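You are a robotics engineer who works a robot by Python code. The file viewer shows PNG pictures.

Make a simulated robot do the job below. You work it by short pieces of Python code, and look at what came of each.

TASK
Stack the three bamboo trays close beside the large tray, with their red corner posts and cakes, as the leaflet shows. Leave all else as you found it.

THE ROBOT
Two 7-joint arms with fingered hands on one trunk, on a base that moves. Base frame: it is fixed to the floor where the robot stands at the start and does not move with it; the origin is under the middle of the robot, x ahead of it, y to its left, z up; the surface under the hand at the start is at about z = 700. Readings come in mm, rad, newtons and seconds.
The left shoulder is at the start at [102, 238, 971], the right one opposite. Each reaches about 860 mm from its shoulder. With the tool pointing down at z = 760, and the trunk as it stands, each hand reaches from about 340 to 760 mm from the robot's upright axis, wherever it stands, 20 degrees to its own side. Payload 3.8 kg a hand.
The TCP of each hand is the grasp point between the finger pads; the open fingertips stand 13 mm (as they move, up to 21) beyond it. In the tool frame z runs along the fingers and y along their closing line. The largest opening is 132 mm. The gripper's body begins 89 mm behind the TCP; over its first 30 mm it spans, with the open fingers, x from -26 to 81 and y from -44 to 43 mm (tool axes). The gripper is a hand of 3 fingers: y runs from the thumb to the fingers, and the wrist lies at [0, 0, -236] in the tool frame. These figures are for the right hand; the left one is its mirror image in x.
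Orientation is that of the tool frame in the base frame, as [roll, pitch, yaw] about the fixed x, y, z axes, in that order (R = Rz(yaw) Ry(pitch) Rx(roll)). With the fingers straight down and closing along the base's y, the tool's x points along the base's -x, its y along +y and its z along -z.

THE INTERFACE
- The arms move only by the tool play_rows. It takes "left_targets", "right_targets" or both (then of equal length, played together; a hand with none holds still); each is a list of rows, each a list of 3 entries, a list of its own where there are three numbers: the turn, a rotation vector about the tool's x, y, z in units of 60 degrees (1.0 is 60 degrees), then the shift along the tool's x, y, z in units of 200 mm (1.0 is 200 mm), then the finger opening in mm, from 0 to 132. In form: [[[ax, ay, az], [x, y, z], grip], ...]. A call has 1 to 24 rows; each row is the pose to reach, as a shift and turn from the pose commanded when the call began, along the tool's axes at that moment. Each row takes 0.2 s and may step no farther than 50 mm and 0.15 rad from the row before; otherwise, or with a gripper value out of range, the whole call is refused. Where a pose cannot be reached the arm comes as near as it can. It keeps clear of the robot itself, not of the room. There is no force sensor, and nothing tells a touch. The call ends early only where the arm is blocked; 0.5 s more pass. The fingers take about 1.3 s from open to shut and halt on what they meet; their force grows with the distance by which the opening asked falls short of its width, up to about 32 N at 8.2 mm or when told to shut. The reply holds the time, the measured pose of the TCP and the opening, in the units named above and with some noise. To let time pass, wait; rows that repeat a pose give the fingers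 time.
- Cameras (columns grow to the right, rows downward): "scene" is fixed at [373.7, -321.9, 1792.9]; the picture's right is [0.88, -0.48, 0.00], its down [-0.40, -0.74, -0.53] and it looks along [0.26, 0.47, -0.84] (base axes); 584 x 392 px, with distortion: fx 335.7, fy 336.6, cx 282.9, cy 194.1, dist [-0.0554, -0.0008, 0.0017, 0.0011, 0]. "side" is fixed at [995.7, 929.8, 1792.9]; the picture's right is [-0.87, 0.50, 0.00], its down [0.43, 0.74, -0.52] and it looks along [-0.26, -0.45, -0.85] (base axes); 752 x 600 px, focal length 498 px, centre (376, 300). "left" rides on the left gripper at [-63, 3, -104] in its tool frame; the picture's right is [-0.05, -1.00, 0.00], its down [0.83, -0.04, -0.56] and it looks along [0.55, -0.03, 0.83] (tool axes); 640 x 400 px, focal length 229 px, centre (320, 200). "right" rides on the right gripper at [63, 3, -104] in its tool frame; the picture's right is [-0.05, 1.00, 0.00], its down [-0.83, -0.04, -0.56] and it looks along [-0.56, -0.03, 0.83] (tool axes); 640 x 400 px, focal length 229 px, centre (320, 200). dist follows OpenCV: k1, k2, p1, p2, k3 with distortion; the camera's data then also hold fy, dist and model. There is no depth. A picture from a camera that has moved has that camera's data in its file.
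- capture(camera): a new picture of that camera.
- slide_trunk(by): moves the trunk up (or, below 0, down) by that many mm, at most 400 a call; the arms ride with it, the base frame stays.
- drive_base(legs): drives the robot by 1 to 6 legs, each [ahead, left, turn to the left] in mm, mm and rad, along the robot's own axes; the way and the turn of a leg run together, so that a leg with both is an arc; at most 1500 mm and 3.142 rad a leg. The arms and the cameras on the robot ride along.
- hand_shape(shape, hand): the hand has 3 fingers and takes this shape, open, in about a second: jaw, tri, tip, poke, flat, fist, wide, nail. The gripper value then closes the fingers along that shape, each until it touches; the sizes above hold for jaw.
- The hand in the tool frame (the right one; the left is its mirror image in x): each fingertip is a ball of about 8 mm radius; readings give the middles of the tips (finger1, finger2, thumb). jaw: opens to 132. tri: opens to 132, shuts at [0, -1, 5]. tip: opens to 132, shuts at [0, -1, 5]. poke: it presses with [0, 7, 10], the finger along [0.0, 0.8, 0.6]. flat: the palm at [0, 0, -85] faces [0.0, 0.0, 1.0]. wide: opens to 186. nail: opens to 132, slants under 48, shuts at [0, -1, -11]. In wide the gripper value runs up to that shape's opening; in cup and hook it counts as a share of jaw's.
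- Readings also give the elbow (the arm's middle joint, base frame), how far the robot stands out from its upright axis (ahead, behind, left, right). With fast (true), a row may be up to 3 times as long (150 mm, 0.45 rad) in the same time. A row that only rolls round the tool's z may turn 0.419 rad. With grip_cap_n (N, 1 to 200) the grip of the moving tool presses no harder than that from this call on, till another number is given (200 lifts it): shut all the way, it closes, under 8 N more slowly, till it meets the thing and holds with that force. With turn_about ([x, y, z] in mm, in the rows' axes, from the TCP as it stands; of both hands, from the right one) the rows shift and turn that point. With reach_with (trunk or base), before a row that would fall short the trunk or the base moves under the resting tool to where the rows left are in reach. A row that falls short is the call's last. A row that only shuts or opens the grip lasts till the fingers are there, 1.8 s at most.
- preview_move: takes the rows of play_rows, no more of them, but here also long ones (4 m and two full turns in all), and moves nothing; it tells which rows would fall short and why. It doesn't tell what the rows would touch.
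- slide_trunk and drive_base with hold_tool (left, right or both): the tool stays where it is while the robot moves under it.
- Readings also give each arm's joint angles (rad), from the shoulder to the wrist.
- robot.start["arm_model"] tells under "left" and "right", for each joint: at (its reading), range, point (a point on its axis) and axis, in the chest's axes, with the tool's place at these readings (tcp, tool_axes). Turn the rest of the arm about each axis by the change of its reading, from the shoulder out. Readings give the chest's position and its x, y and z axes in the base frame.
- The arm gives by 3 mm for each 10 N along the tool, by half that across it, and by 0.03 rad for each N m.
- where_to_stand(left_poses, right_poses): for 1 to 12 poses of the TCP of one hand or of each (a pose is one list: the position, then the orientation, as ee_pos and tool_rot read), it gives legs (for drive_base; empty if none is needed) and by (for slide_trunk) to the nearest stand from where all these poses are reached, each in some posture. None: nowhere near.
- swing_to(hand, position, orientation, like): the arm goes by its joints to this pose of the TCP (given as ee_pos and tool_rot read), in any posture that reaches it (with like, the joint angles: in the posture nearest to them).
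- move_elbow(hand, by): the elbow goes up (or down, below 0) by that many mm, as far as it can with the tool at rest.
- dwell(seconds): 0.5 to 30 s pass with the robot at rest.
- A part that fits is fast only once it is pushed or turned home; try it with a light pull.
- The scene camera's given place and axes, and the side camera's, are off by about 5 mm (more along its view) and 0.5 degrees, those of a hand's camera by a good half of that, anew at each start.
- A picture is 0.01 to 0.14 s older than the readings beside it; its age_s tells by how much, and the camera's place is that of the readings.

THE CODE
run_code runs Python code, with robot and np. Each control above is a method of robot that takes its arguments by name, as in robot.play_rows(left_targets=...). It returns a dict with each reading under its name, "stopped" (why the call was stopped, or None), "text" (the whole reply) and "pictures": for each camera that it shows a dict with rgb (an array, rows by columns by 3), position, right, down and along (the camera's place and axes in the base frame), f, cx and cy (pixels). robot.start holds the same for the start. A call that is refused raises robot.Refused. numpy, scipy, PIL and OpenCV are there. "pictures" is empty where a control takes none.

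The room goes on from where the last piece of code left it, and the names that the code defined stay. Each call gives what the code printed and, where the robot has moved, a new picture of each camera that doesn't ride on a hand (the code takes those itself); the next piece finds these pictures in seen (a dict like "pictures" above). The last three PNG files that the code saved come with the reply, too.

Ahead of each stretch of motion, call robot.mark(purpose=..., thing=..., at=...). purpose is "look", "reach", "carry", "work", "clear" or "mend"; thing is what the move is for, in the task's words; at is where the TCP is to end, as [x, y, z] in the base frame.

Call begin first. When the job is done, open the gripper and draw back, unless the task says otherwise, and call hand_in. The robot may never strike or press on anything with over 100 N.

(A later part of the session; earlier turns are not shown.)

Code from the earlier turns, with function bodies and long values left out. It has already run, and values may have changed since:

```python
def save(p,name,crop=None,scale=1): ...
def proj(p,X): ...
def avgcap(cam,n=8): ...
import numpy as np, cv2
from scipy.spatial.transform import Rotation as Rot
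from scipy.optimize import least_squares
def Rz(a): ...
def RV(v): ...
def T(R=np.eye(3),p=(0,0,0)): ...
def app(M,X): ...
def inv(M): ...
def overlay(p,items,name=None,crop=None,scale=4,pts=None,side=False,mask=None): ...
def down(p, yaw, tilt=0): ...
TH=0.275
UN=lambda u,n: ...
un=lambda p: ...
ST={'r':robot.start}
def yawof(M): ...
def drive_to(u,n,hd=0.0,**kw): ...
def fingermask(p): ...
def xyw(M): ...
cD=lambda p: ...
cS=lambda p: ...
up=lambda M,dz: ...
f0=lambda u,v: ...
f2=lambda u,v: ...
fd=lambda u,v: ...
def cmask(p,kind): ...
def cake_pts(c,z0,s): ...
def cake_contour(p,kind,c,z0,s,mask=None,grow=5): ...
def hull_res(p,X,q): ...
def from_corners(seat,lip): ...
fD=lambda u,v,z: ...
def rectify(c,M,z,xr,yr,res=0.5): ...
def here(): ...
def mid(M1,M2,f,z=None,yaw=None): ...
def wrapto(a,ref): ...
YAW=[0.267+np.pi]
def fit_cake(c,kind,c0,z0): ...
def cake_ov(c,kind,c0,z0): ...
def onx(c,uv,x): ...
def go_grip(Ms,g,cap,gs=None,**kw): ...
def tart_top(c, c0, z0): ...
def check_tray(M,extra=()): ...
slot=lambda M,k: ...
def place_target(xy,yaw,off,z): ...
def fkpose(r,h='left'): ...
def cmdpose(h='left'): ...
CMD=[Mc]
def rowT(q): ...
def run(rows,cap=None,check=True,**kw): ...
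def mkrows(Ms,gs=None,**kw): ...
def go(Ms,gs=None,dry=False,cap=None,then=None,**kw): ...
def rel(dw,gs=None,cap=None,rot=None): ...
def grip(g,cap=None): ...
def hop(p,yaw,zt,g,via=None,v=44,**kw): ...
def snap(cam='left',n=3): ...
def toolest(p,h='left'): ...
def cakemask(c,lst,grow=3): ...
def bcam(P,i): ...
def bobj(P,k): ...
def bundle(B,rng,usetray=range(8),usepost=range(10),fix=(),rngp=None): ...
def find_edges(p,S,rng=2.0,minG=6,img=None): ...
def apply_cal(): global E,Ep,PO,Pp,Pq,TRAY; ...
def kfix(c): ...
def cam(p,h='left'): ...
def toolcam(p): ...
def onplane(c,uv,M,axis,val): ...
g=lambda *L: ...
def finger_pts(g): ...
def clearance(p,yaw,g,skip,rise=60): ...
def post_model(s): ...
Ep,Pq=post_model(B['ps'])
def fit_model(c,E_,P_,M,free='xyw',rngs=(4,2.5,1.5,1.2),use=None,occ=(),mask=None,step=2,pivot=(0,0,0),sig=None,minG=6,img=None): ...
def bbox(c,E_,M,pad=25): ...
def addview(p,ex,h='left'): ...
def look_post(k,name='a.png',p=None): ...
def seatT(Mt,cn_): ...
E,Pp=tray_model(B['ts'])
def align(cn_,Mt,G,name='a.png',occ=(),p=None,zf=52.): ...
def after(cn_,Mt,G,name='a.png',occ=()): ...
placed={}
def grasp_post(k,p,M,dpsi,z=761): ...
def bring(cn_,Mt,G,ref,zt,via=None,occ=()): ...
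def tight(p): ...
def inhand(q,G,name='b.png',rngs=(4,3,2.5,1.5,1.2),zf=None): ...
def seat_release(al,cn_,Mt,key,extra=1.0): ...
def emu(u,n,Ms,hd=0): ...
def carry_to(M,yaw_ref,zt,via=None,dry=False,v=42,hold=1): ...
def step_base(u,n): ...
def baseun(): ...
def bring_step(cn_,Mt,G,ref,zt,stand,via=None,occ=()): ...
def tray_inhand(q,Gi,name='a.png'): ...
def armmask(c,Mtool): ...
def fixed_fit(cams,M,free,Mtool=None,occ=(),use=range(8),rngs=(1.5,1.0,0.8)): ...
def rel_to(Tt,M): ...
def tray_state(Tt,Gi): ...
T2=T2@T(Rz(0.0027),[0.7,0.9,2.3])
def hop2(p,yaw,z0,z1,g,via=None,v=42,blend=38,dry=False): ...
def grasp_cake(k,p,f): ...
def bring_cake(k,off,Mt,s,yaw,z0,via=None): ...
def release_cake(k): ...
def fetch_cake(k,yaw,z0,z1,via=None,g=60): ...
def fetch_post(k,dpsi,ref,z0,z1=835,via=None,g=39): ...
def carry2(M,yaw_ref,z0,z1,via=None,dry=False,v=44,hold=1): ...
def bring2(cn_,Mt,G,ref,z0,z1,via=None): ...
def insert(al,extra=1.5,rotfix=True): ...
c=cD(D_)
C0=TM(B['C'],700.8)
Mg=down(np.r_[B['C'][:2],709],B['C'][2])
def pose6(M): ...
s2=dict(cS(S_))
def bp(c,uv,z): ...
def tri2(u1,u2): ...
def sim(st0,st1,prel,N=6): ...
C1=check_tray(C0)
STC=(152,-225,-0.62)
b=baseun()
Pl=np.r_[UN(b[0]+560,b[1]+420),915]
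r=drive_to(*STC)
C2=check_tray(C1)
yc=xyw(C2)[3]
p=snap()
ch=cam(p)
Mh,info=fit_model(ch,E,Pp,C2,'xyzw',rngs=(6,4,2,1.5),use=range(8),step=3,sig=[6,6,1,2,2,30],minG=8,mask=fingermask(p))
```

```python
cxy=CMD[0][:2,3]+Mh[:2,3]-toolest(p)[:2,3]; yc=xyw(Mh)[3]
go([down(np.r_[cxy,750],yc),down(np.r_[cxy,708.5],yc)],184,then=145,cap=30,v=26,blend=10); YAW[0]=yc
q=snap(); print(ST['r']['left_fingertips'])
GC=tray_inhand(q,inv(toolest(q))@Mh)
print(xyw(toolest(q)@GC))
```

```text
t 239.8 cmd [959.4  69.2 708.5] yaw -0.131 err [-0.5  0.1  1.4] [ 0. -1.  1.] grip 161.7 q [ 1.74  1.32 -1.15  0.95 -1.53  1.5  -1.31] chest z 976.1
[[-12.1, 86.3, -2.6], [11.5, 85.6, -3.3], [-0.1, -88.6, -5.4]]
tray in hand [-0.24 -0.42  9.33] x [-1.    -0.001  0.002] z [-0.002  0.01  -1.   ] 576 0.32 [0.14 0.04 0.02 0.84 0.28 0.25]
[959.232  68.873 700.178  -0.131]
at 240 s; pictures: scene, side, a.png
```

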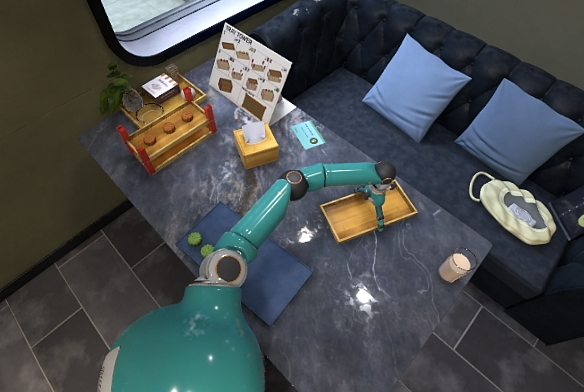

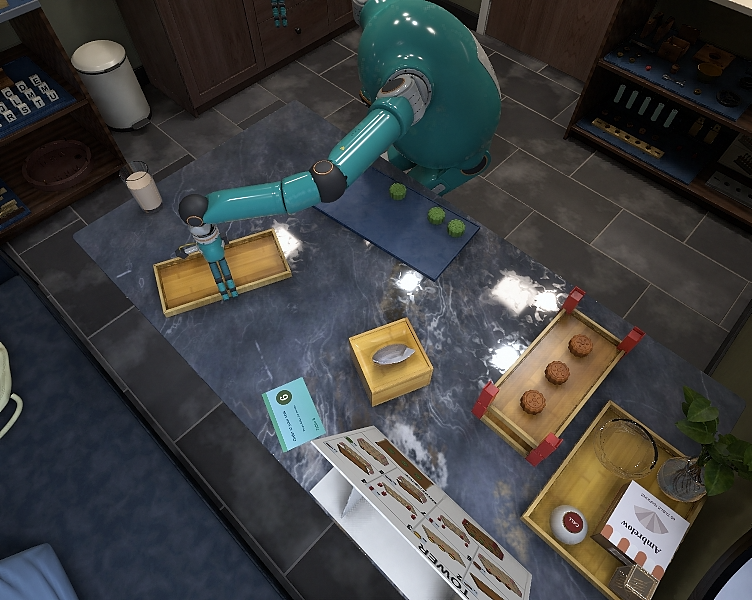

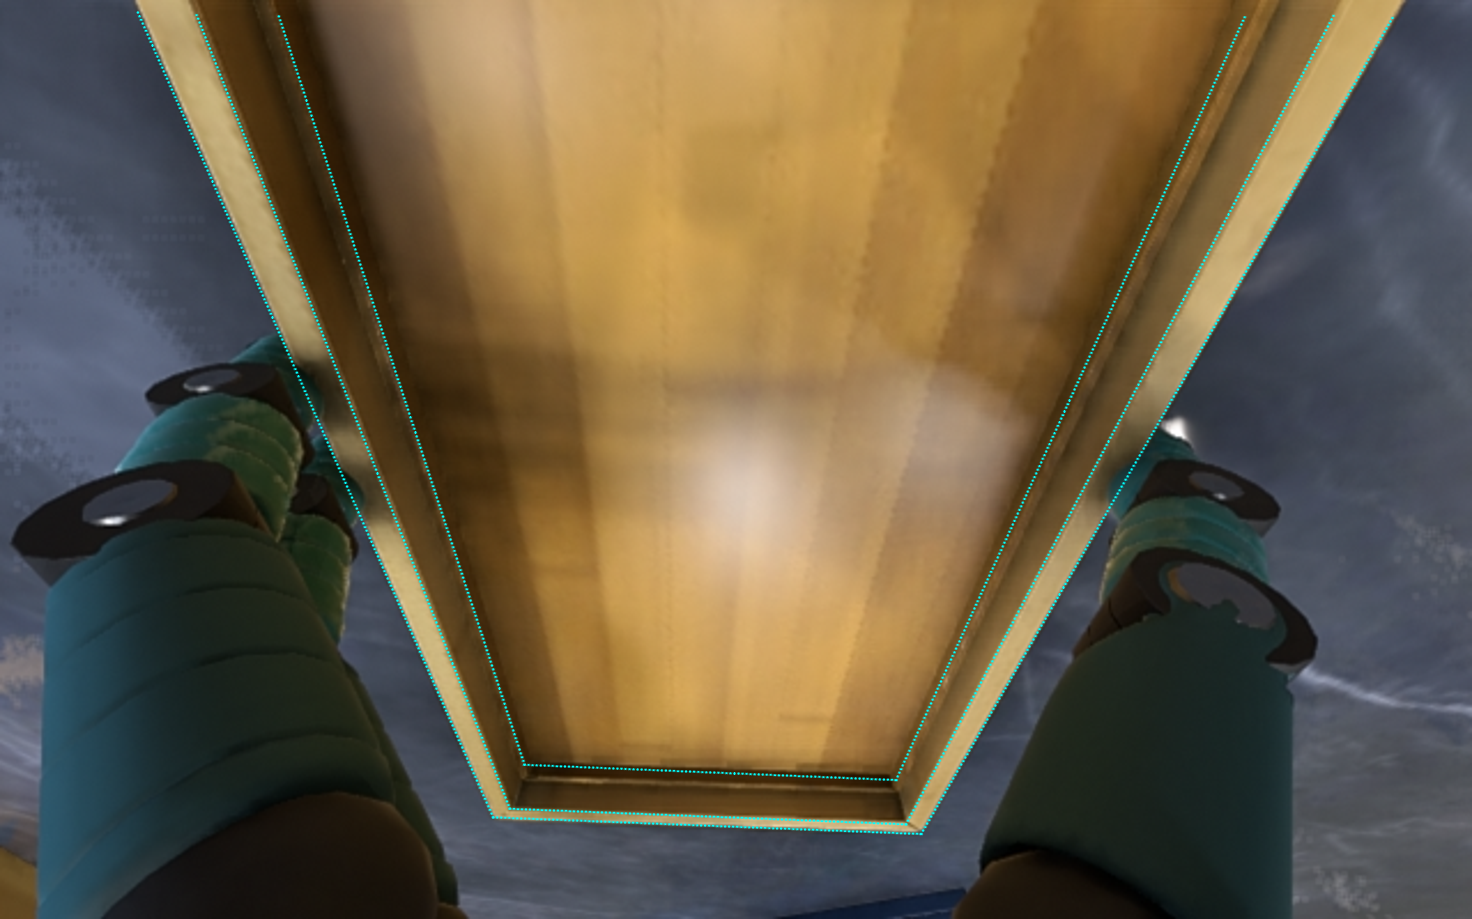

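```python
D0=avgcap('side',8); S0=avgcap('scene',8)
occ=[(Pq,M) for M in placed.values()]
M2,v,n=fixed_fit([cD(D0)],T2,'xyw',None,occ=occ); print('side',v,n)
M2b,v,n=fixed_fit([cD(D0),cS(S0)],T2,'xyzw',None,occ=occ); print('both',v,n)
items=[(E,Pp,T2)]+[(Ep,Pq,placed[k]) for k in ('nr2','nl2','fr2','fl2')]
overlay(cD(D0),items,'a.png',crop=(460,275,660,480),scale=4,side=True)
overlay(cS(S0),items,'b.png',crop=(105,85,230,185),scale=6,side=True)
STT=(145,210,0.0)
T3=up(T2,73.9)@T(np.eye(3),[-0.3,0.1,0])
def pre_for(Mw,st):   # the pose now that becomes Mw once the base stands at st
    b=ST['r']['robot x, y, heading']; Bn=T(Rz(b[2]),[b[0],b[1],0]); Bt=T(Rz(TH+st[2]),np.r_[UN(st[0],st[1]),0]); return Bn@inv(Bt)@Mw
Mw=down(np.r_[T3[:2,3],903],xyw(T3)[3]); pre=pre_for(Mw,STT); print(pre[:3,3],yawof(pre),un(pre[:2,3]))
go([up(CMD[0],25),up(CMD[0],90),pre],dry=True,v=26,blend=45)
```

```text
side [-0.18 -0.04 -0.03] [417]
both [-0.12 -0.05  0.06 -0.1 ] [417, 222]
[788.241  32.013 903.   ] -0.3553918373019783 [ 767.316 -183.235]
13 rows fast False every row is in reach
left fingertips at the last pose, as now bent (base frame): [[829.0, 109.0, 906.0], [807.0, 117.0, 906.0], [757.0, -51.0, 908.0]]
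at 240 s; pictures: scene, side, a.png, b.png
```

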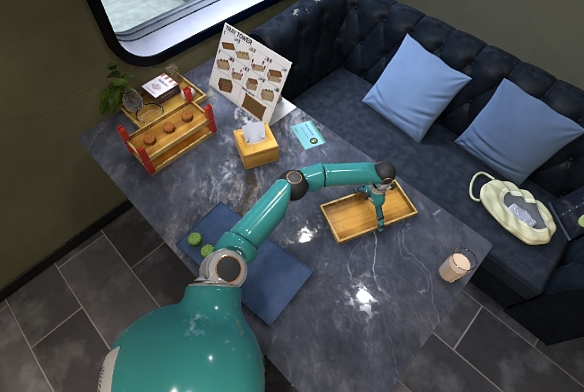

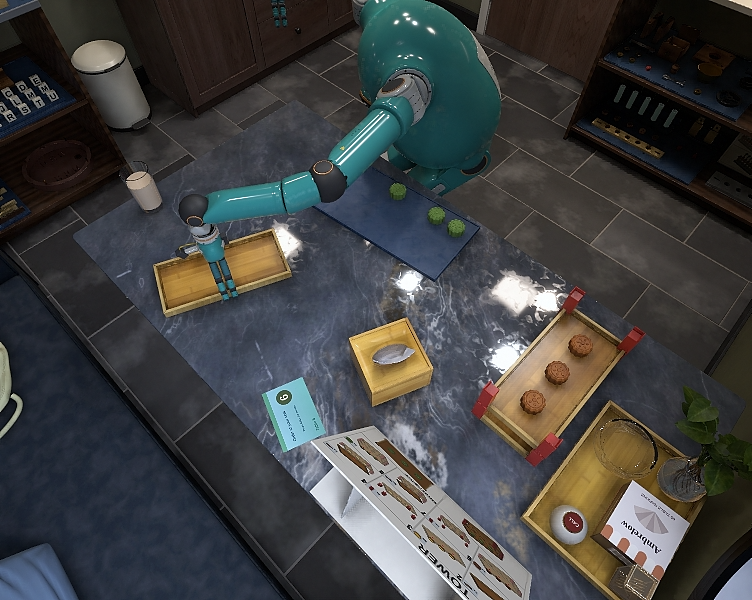

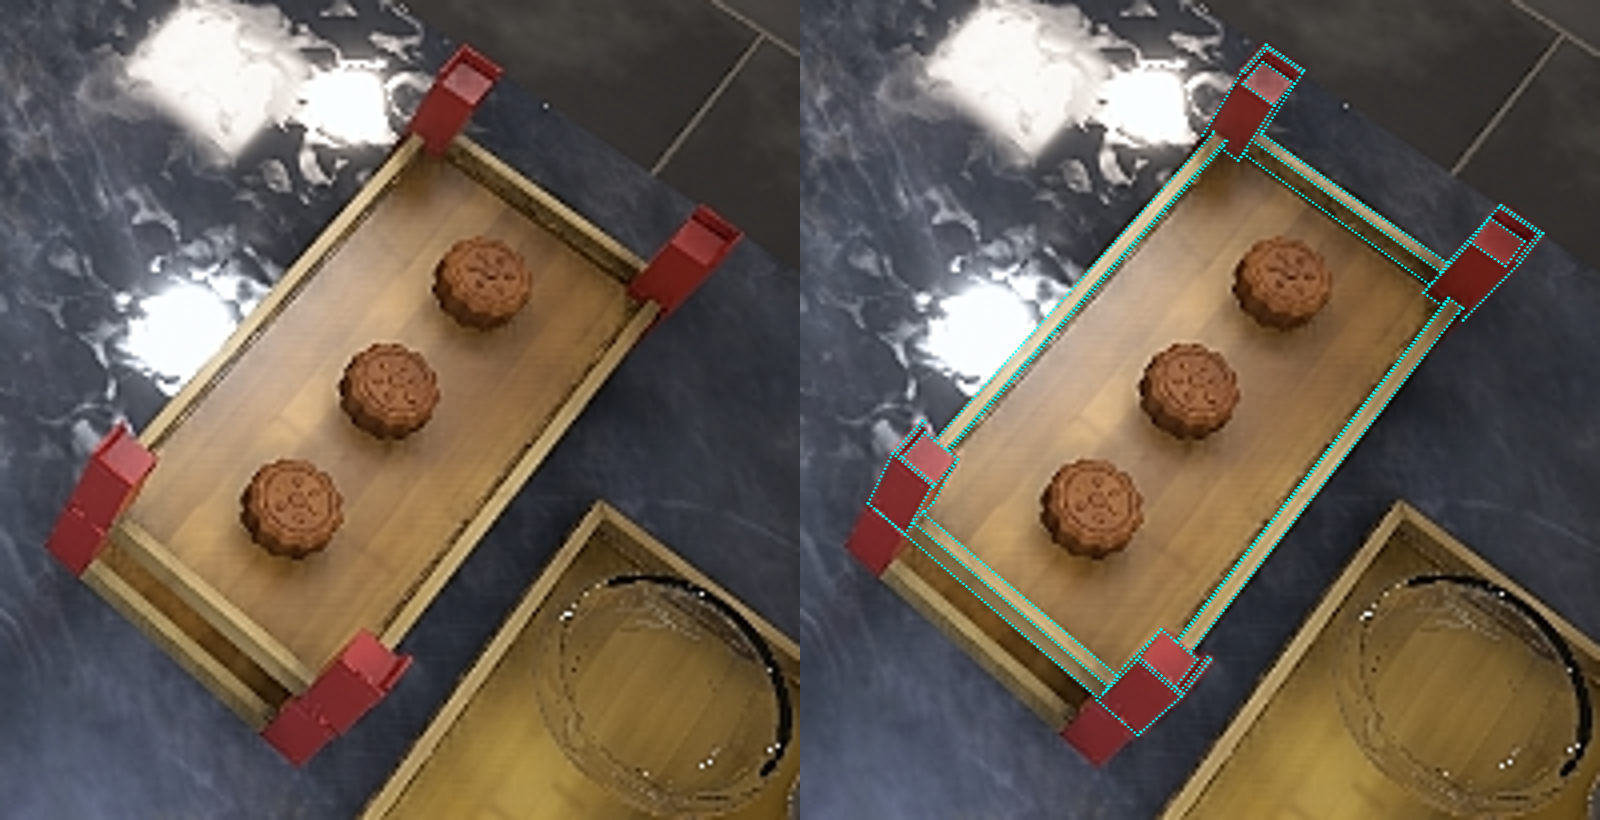

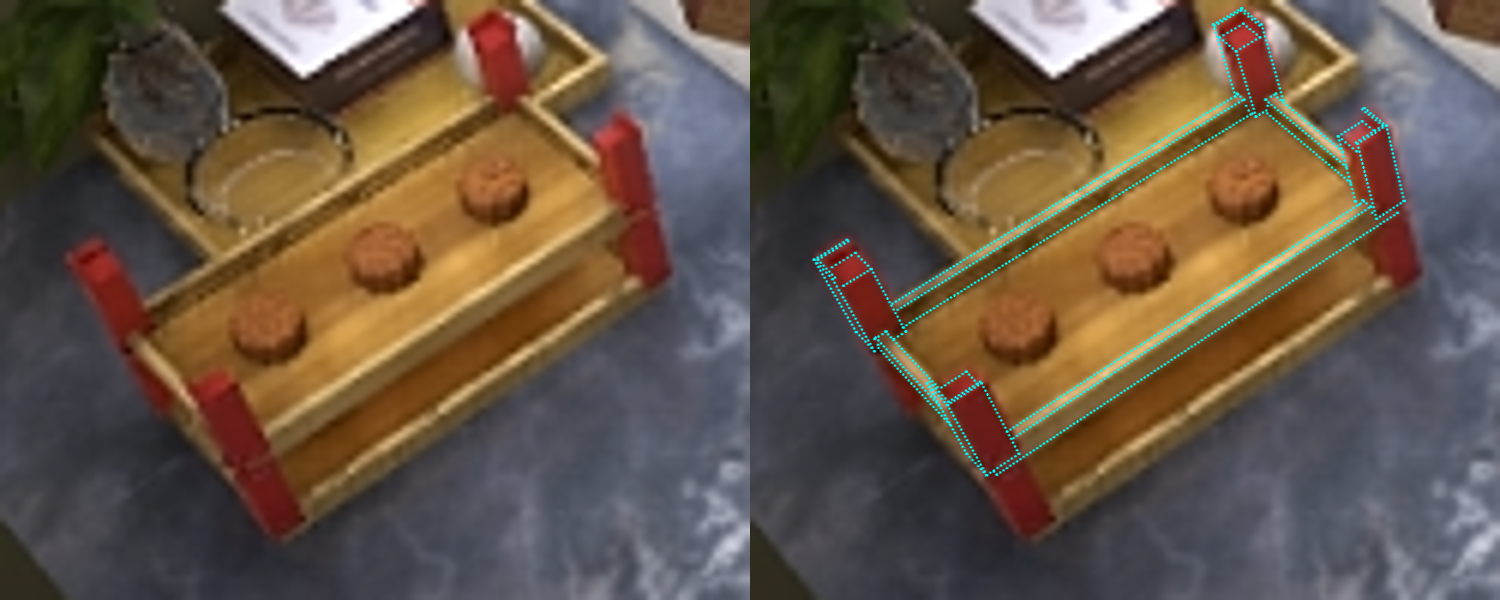

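```python
robot.mark(purpose='carry',thing='third bamboo tray',at=[float(T3[0,3]),float(T3[1,3]),float(T3[2,3]+9.5)])
go([up(CMD[0],25),up(CMD[0],90),pre],v=26,blend=45); YAW[0]=yawof(pre)
q=snap(); GC2=tray_inhand(q,GC); Mc=toolest(q)@GC2; print(Mc[:3,3],Mc[:3,2])
sim((152.7,-224,-0.628),STT,[(473,394),(473+165,394+80),(473+165,394-80),(473-165,394+80)])
```

```text
t 242.9 cmd [788.2  32.  903. ] yaw -0.355 err [ 0.3 -2.3 -0.5] [4. 1. 7.] grip 159.8 q [ 1.95  1.75 -0.99  1.79 -1.28  1.83 -0.99] chest z 976.5
tray in hand [-0.53 -1.05 10.09] x [-1.    -0.001  0.001] z [-0.001  0.    -1.   ] 546 0.28 [0.15 0.04 0.02 0.79 0.28 0.25]
[788.464  29.62  892.833] [ 0.001 -0.004  1.   ]
0.0 [ 153. -224.] [[767.0, -183.0], [947.0, -215.0], [853.0, -345.0], [680.0, -21.0]]
0.2 [ 173. -138.] [[777.0, -21.0], [961.0, -30.0], [883.0, -170.0], [671.0, 129.0]]
0.4 [183. -50.] [[767.0, 142.0], [950.0, 156.0], [891.0, 7.0], [643.0, 277.0]]
0.6 [181.  38.] [[737.0, 302.0], [917.0, 338.0], [877.0, 183.0], [597.0, 420.0]]
0.8 [168. 125.] [[687.0, 457.0], [861.0, 515.0], [841.0, 357.0], [533.0, 557.0]]
1.0 [145. 210.] [[618.0, 604.0], [783.0, 684.0], [783.0, 524.0], [453.0, 684.0]]
at 243 s; pictures: scene, side, a.png
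```

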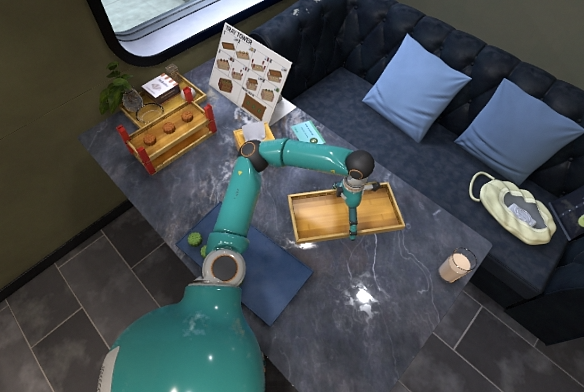

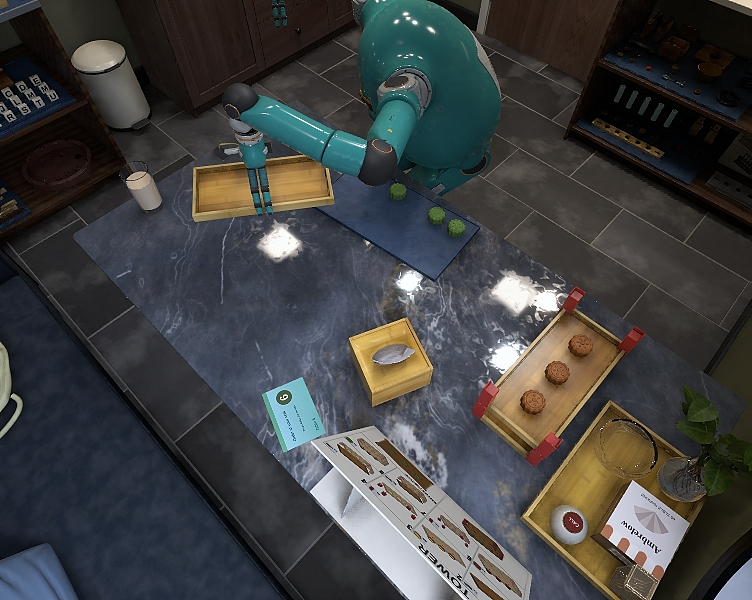

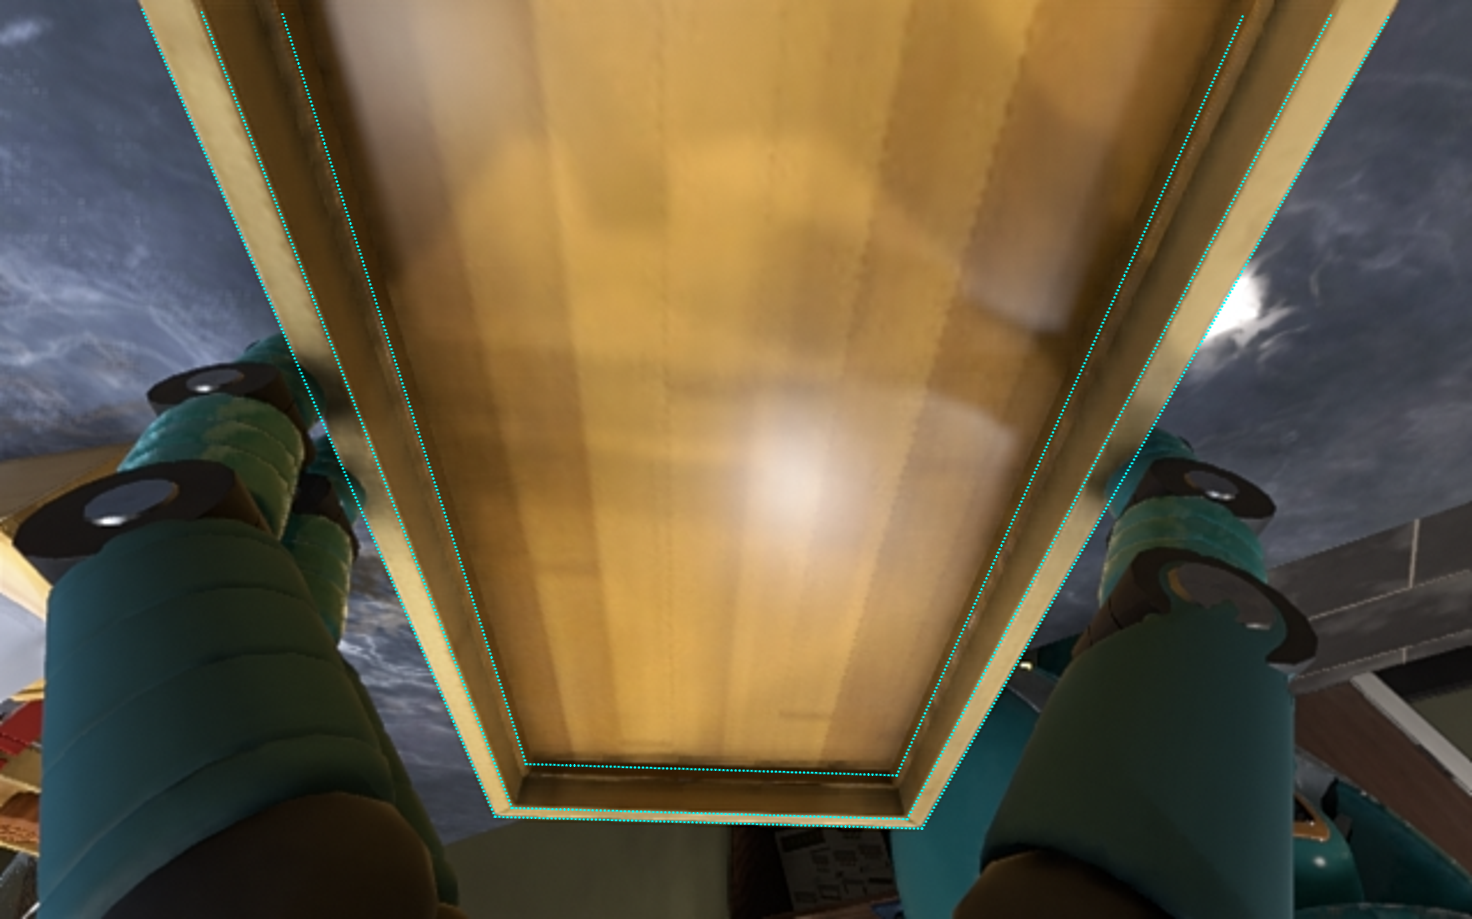

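```python
b=ST['r']['robot x, y, heading']; el=app(inv(T(Rz(b[2]),[b[0],b[1],0])),ST['r']['left_elbow']); print('elbow in robot frame',el,ST['r']['stands out'])
assert el[1]+210<800 and el[2]>1000
r=drive_to(*STT); print(r['stopped'],r['time']); CMD[0]=cmdpose(); YAW[0]=yawof(CMD[0]); print(CMD[0][:3,3],YAW[0],here()[:3,3])
s3=tray_state(T3,GC2)
```

```text
elbow in robot frame [ 222.288  525.341 1055.1  ] [565.0, 294.0, 596.0, 618.0]
base at [137.326 210.52 ] 0.288
None 246.9
[420.312 758.057 902.341] 0.2836495466824926 [419.5 758.5 901.6]
tray in hand [ 2.87 -2.69 10.19] x [-1.    -0.002  0.002] z [-0.002 -0.032 -1.   ] 515 0.2 [0.17 0.04 0.01 0.91 0.25 0.21]
readings (array([-11.27,   8.74,  43.29]), array([31.9,  3.7,  9.2]))
side     (array([-8.42, 10.65, 43.34]), array([31.8,  3.8,  0.2])) [370]
both     (array([-9.82, 10.9 , 40.43]), array([31.8,  3.8,  2.2])) [371, 184]
at 247 s; pictures: scene, side
```

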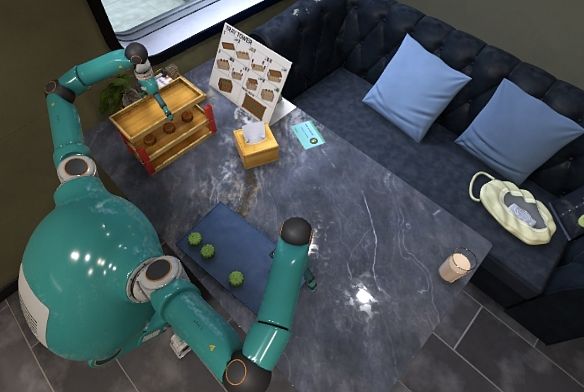

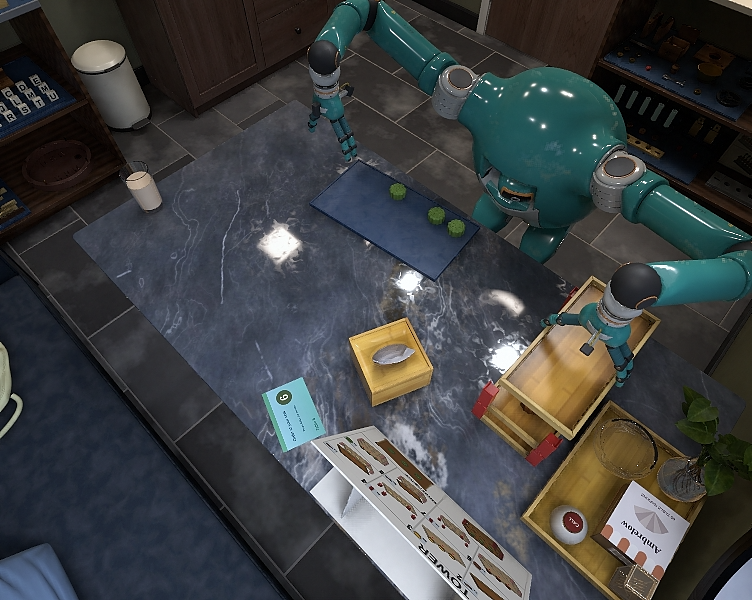

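```python
q=s3['q']; Ga=tray_inhand(q,s3['G'],'a.png'); Gb=tray_inhand(q,Ga,None)
print(ST['r']['left_fingertips'],ST['r']['left_grip_width'])
Mh=toolest(q)@Gb
overlay(cD(s3['D']),[(E,Pp,Mh)]+[(Ep,Pq,placed[k]) for k in ('nr2','nl2','fr2','fl2')],'b.png',crop=(460,260,680,480),scale=3.6,side=True)
overlay(cS(s3['S']),[(E,Pp,Mh)]+[(Ep,Pq,placed[k]) for k in ('nr2','nl2','fr2','fl2')],'c.png',crop=(100,65,230,185),scale=6,side=True)
```

```text
tray in hand [ 3.19 -2.71 10.18] x [-1.    -0.002  0.002] z [-0.002 -0.033 -1.   ] 518 0.21 [0.18 0.04 0.02 0.99 0.24 0.2 ]
tray in hand [ 3.19 -2.71 10.18] x [-1.    -0.002  0.002] z [-0.002 -0.033 -1.   ] 519 0.21 [0.18 0.04 0.02 0.99 0.24 0.2 ]
[[-12.1, 86.3, -2.6], [11.5, 85.6, -3.3], [-0.1, -88.6, -5.4]] 159.7
at 247 s; pictures: a.png, b.png, c.png
```

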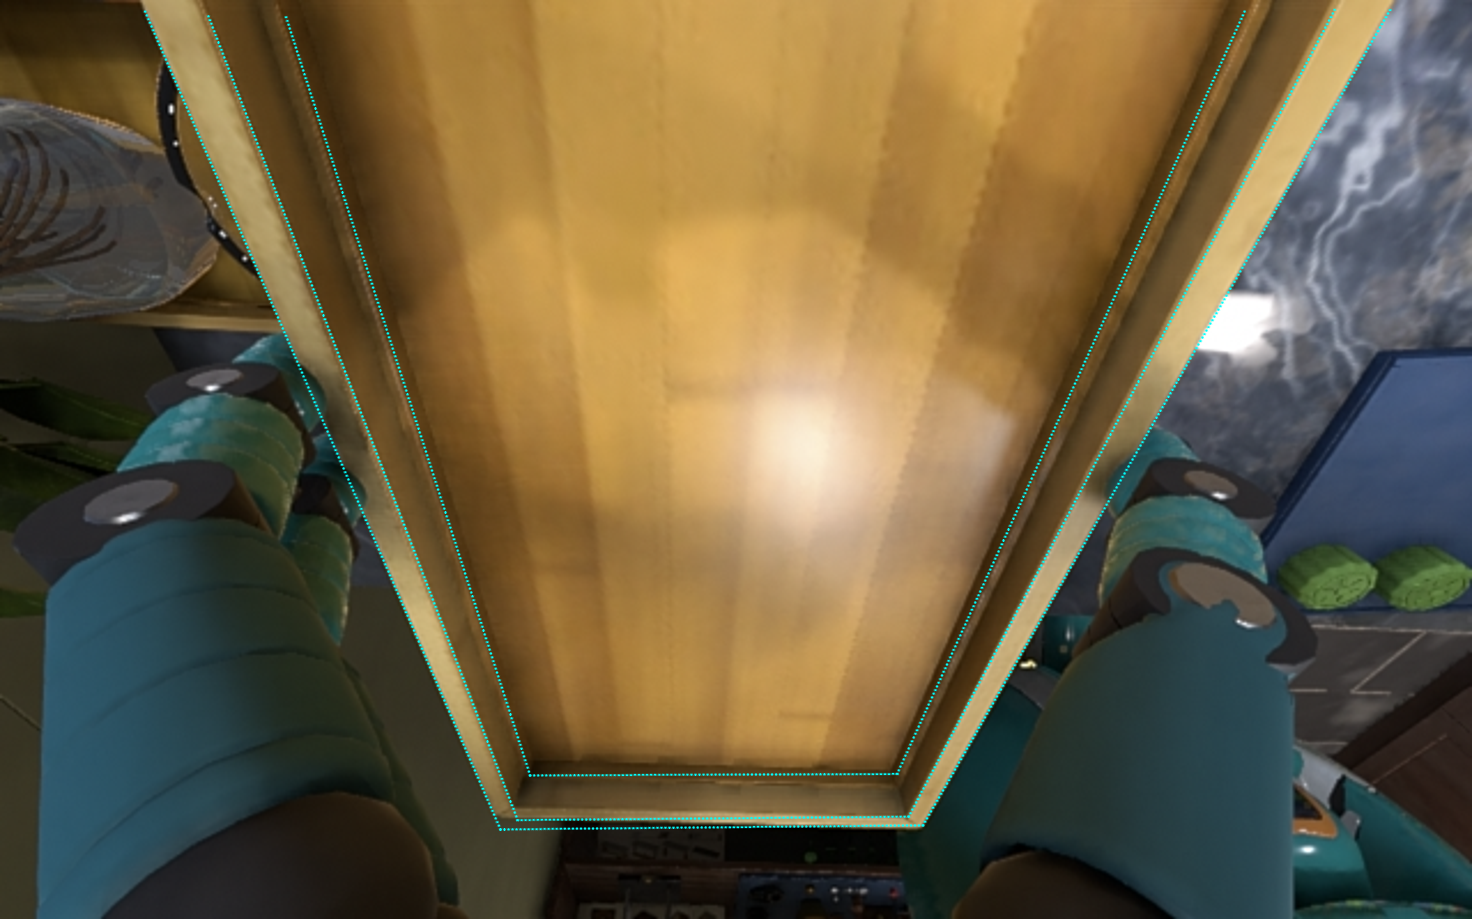

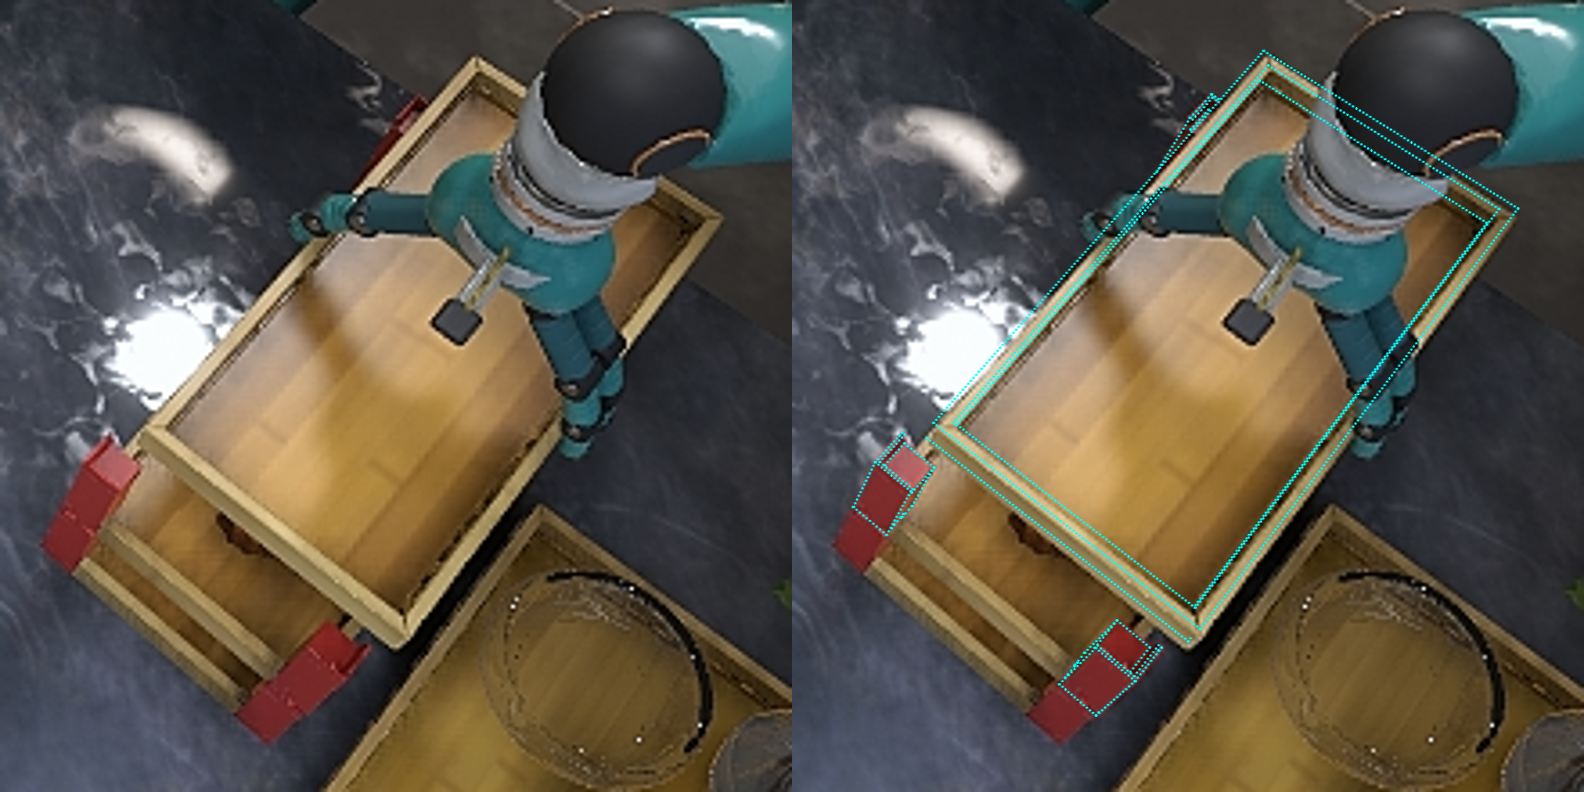

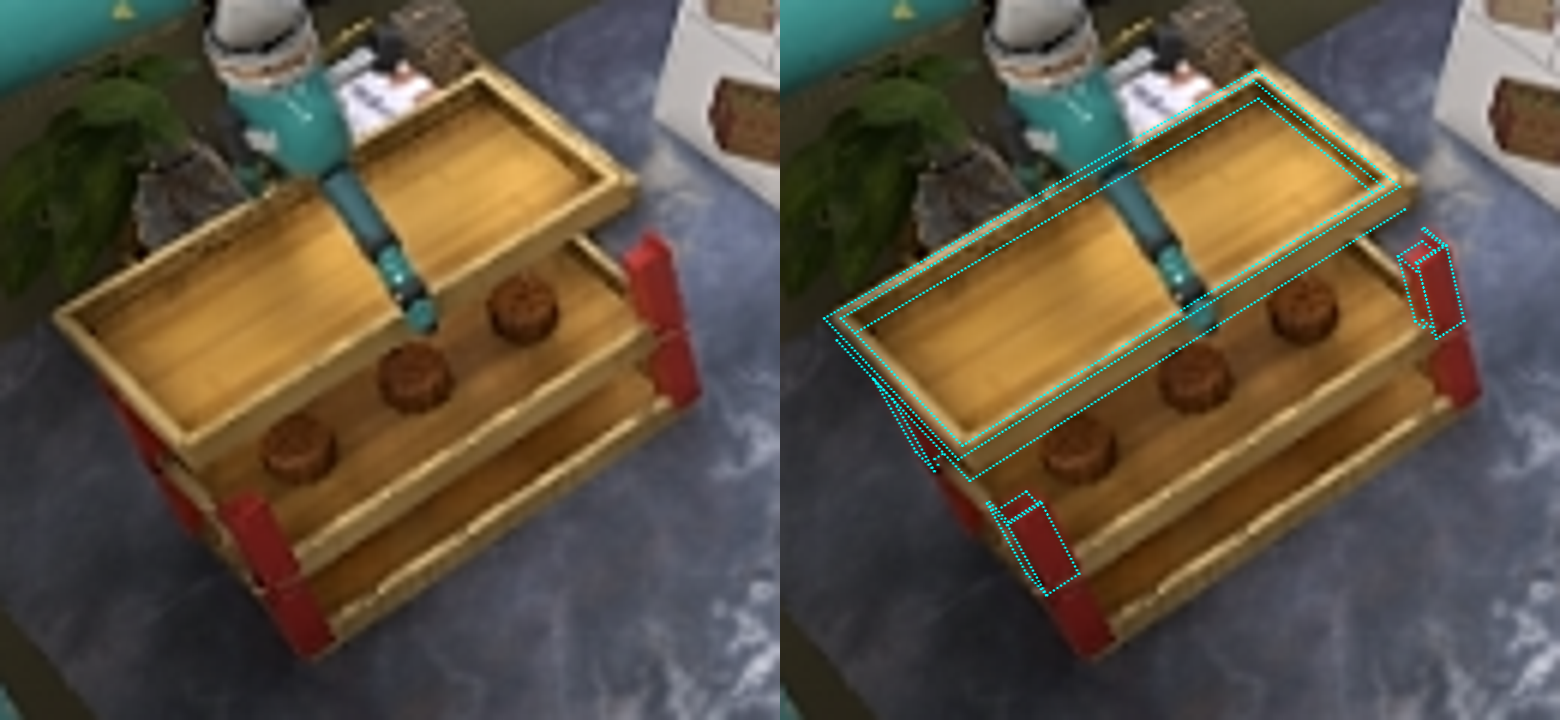

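```python
def tray_inhand(q,Gi,name='a.png',rngs=(1.6,1.3,1.1,1.0)):
    tc=toolcam(q); G2,info=fit_model(tc,E,Pp,Gi,'xyzrpw',rngs=rngs,use=range(8),step=3,sig=[2,2,2,8,8,8],minG=8)
    print('tray in hand',G2[:3,3].round(2),'x',G2[:3,0].round(4),'z',G2[:3,2].round(4),info['n'],info['med'],info['sd'])
    if name: overlay(tc,[(E,Pp,G2)],name,scale=2.3)
    return G2
Ga=tray_inhand(q,GC2,'a.png')
Mh=toolest(q)@Ga; print('readings',rel_to(T3,Mh))
Ms_,v,n=fixed_fit([cD(s3['D'])],Mh,'xyw',toolest(q)); print('side',rel_to(T3,Ms_),n)
Mb,v,n=fixed_fit([cD(s3['D']),cS(s3['S'])],Mh,'xyzw',toolest(q)); print('both',rel_to(T3,Mb),n)
overlay(cD(s3['D']),[(E,Pp,Mb)]+[(Ep,Pq,placed[k]) for k in ('nr2','nl2','fr2','fl2')],'b.png',crop=(460,260,680,480),scale=3.6,side=True)
overlay(cS(s3['S']),[(E,Pp,Mb)]+[(Ep,Pq,placed[k]) for k in ('nr2','nl2','fr2','fl2')],'c.png',crop=(100,65,230,185),scale=6,side=True)
```

```text
tray in hand [-0.24 -1.68 10.24] x [-1.    -0.002  0.002] z [-0.002 -0.008 -1.   ] 509 0.26 [0.16 0.04 0.01 0.94 0.26 0.22]
readings (array([-8.18,  9.78, 43.24]), array([8. , 3.3, 8.8]))
side (array([-8.45, 11.29, 43.25]), array([8. , 3.3, 9.5])) [393]
both (array([-8.18, 11.26, 43.42]), array([8. , 3.3, 9.5])) [392, 231]
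at 247 s; pictures: a.png, b.png, c.png
```

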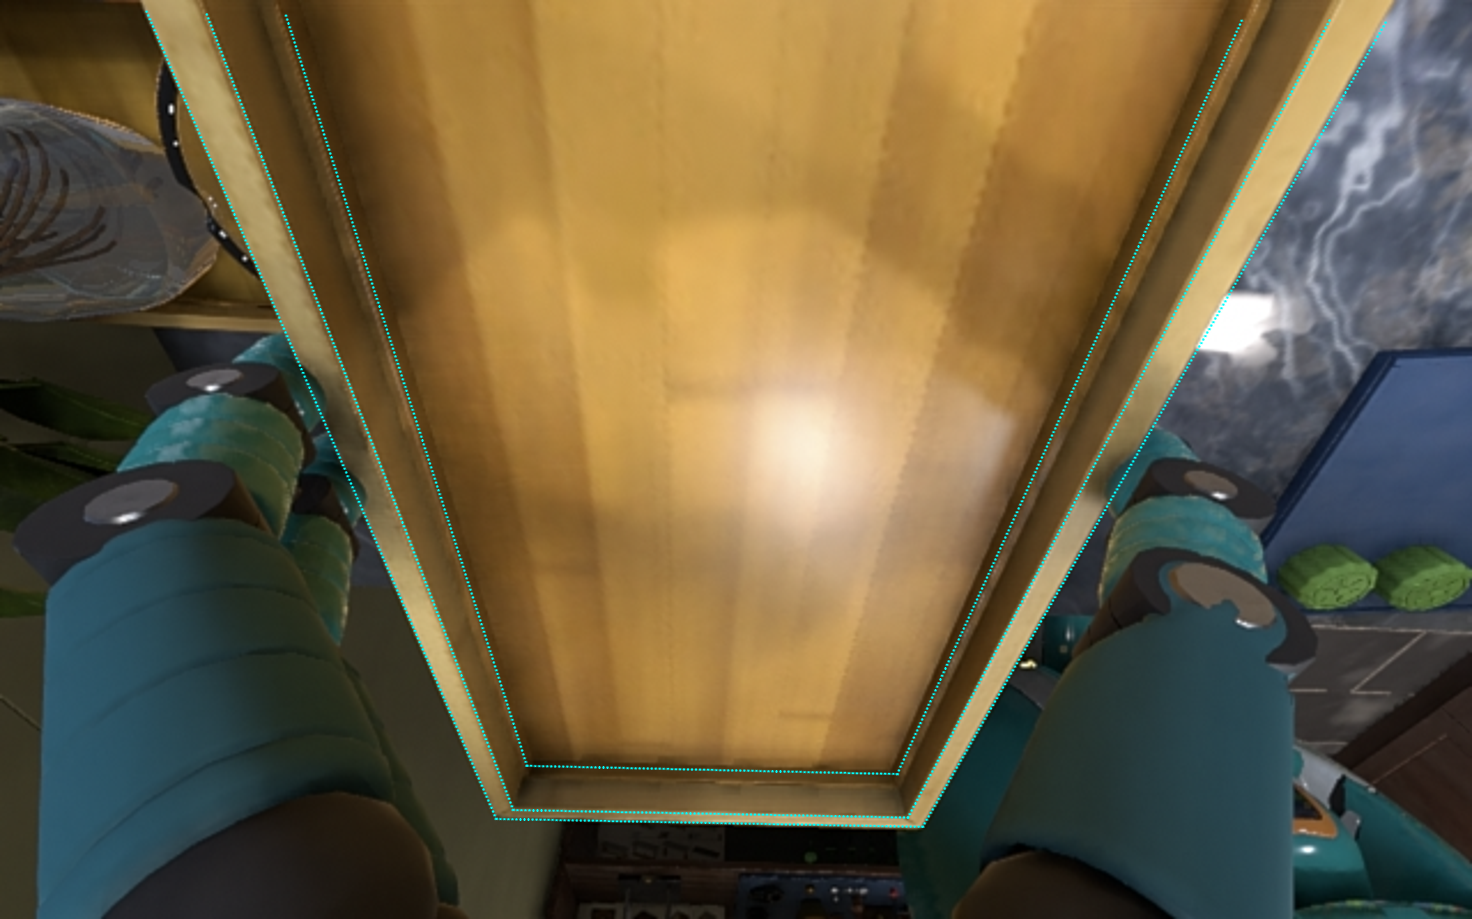

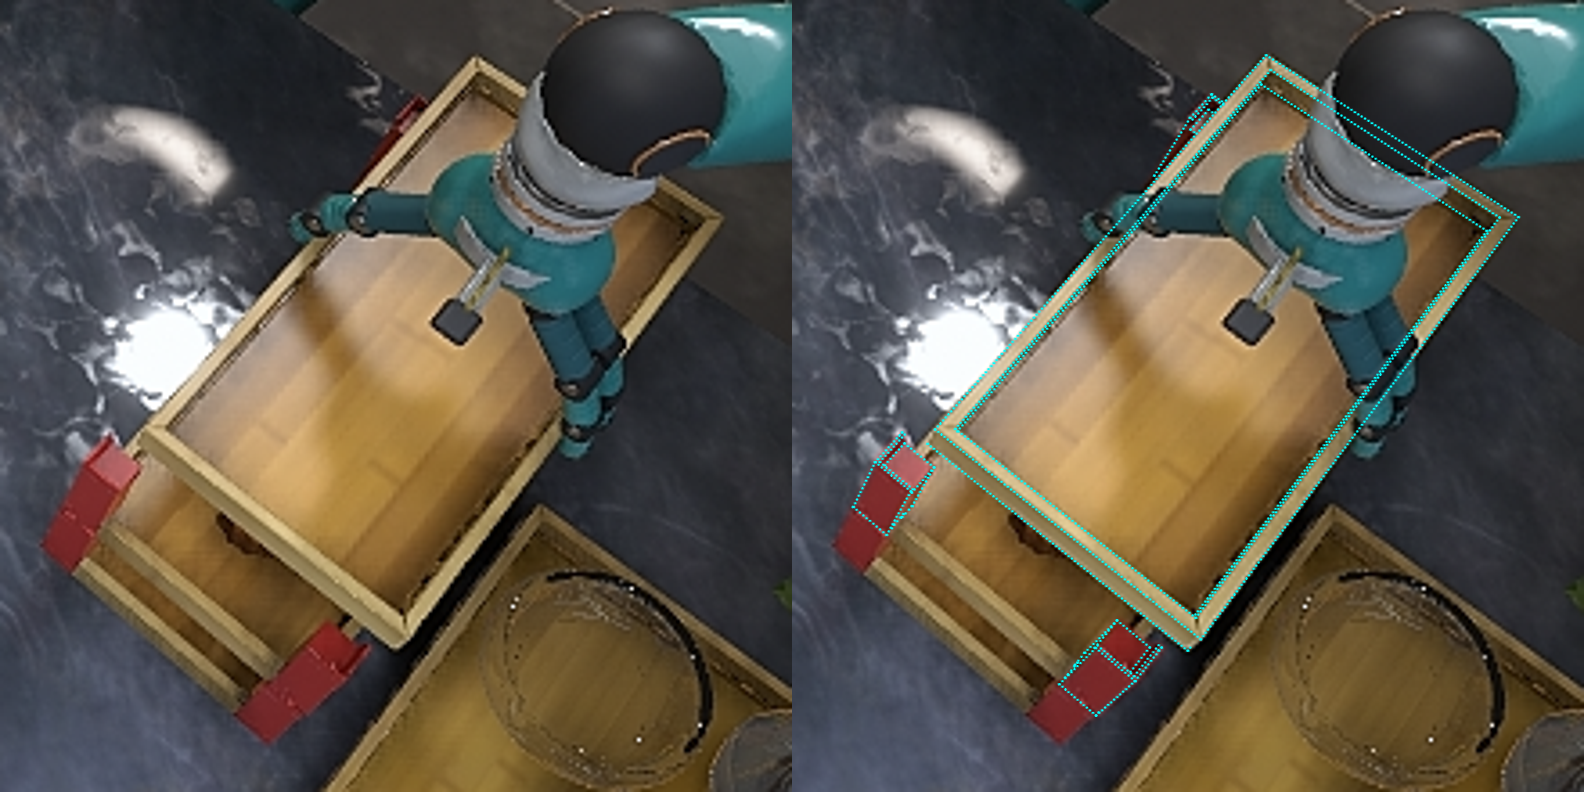

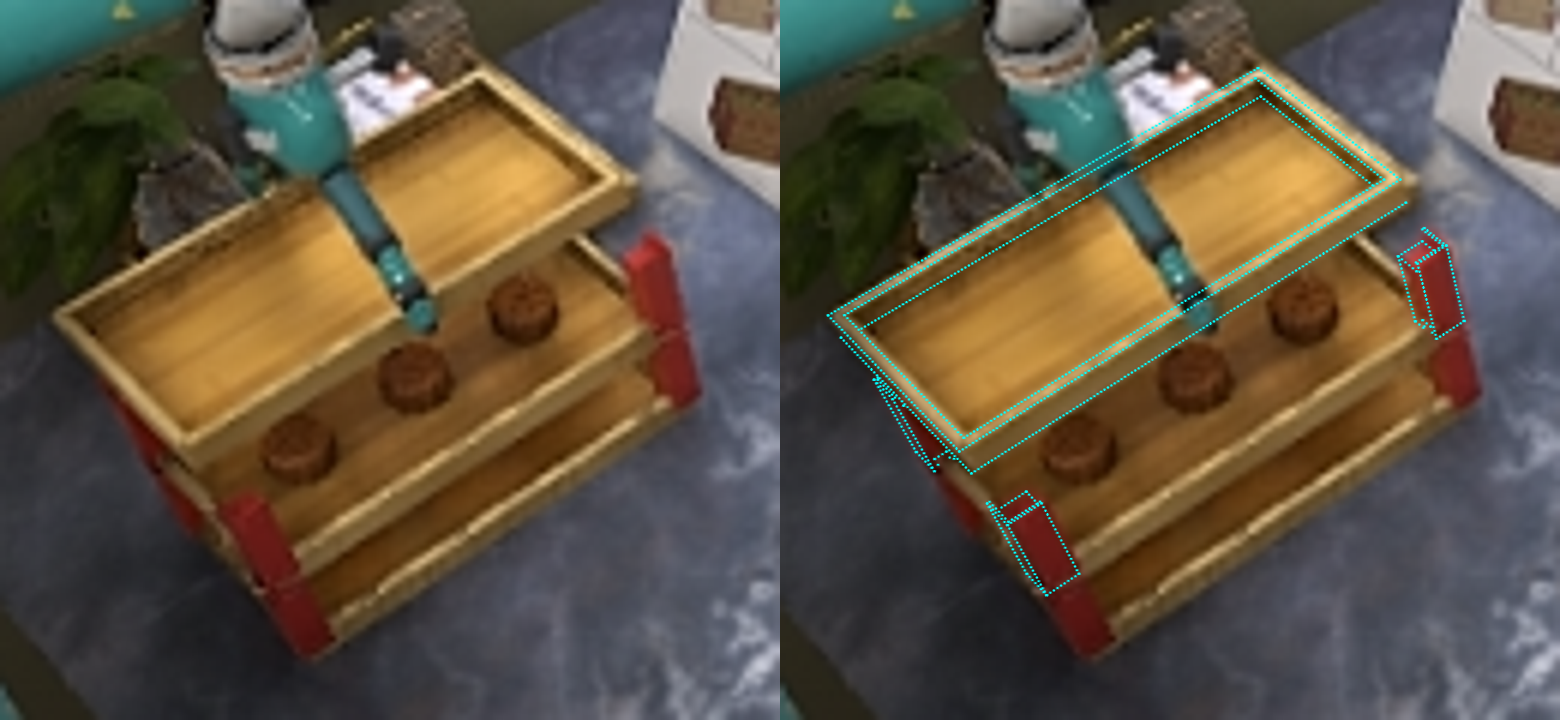

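```python
def tray_move(Mnow,Mgoal,fr=(0.4,0.75,0.95,1.0),zfr=None,extra=()):
    Mt_=toolest(snap(n=1)); Dw=Mgoal@inv(Mnow); Mn=Dw@Mt_
    d=Mn[:3,3]-Mt_[:3,3]; w=Rot.from_matrix(Dw[:3,:3]).as_rotvec(); zfr=fr if zfr is None else zfr
    return rel([[d[0]*f,d[1]*f,d[2]*g] for f,g in zip(fr,zfr)],rot=[w*f for f in fr])
Mnow=T3@T(RV([0.004,0.003,0.0095]),[-8.25,11.2,43.3])
tray_move(Mnow,up(T3,14),fr=(0.35,0.75,1,1,1),zfr=(0.25,0.55,0.85,1,1))
s3=tray_state(T3,Ga)
overlay(cD(s3['D']),[(E,Pp,s3['Mb'])]+[(Ep,Pq,placed[k]) for k in ('nr2','nl2','fr2','fl2')],'b.png',crop=(460,260,680,480),scale=3.6,side=True)
overlay(cS(s3['S']),[(E,Pp,s3['Mb'])]+[(Ep,Pq,placed[k]) for k in ('nr2','nl2','fr2','fl2')],'c.png',crop=(100,65,230,185),scale=6,side=True)
save(s3['q']['rgb'],'a.png')
```

```text
t 248.0 cmd [431.2 749.5 873. ] yaw 0.274 err [ 0.3  0.5 -0.8] [-2. -1. -1.] grip 159.7 q [ 1.9   1.73 -1.01  1.82 -1.31  1.74 -0.98] chest z 977.2
tray in hand [-0.1  -1.64 10.26] x [-1.    -0.002  0.001] z [-0.001 -0.007 -1.   ] 494 0.24 [0.15 0.04 0.01 0.8  0.26 0.22]
readings (array([ 0.52, -1.61, 13.71]), array([ 2.7, -1.4, -1.2]))
side     (array([ 0.46, -1.02, 13.71]), array([ 2.7, -1.4,  0.4])) [387]
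both     (array([ 0.75, -1.06, 13.83]), array([ 2.7, -1.4,  0.4])) [388, 238]
at 248 s; pictures: scene, side, b.png, c.png, a.png
```

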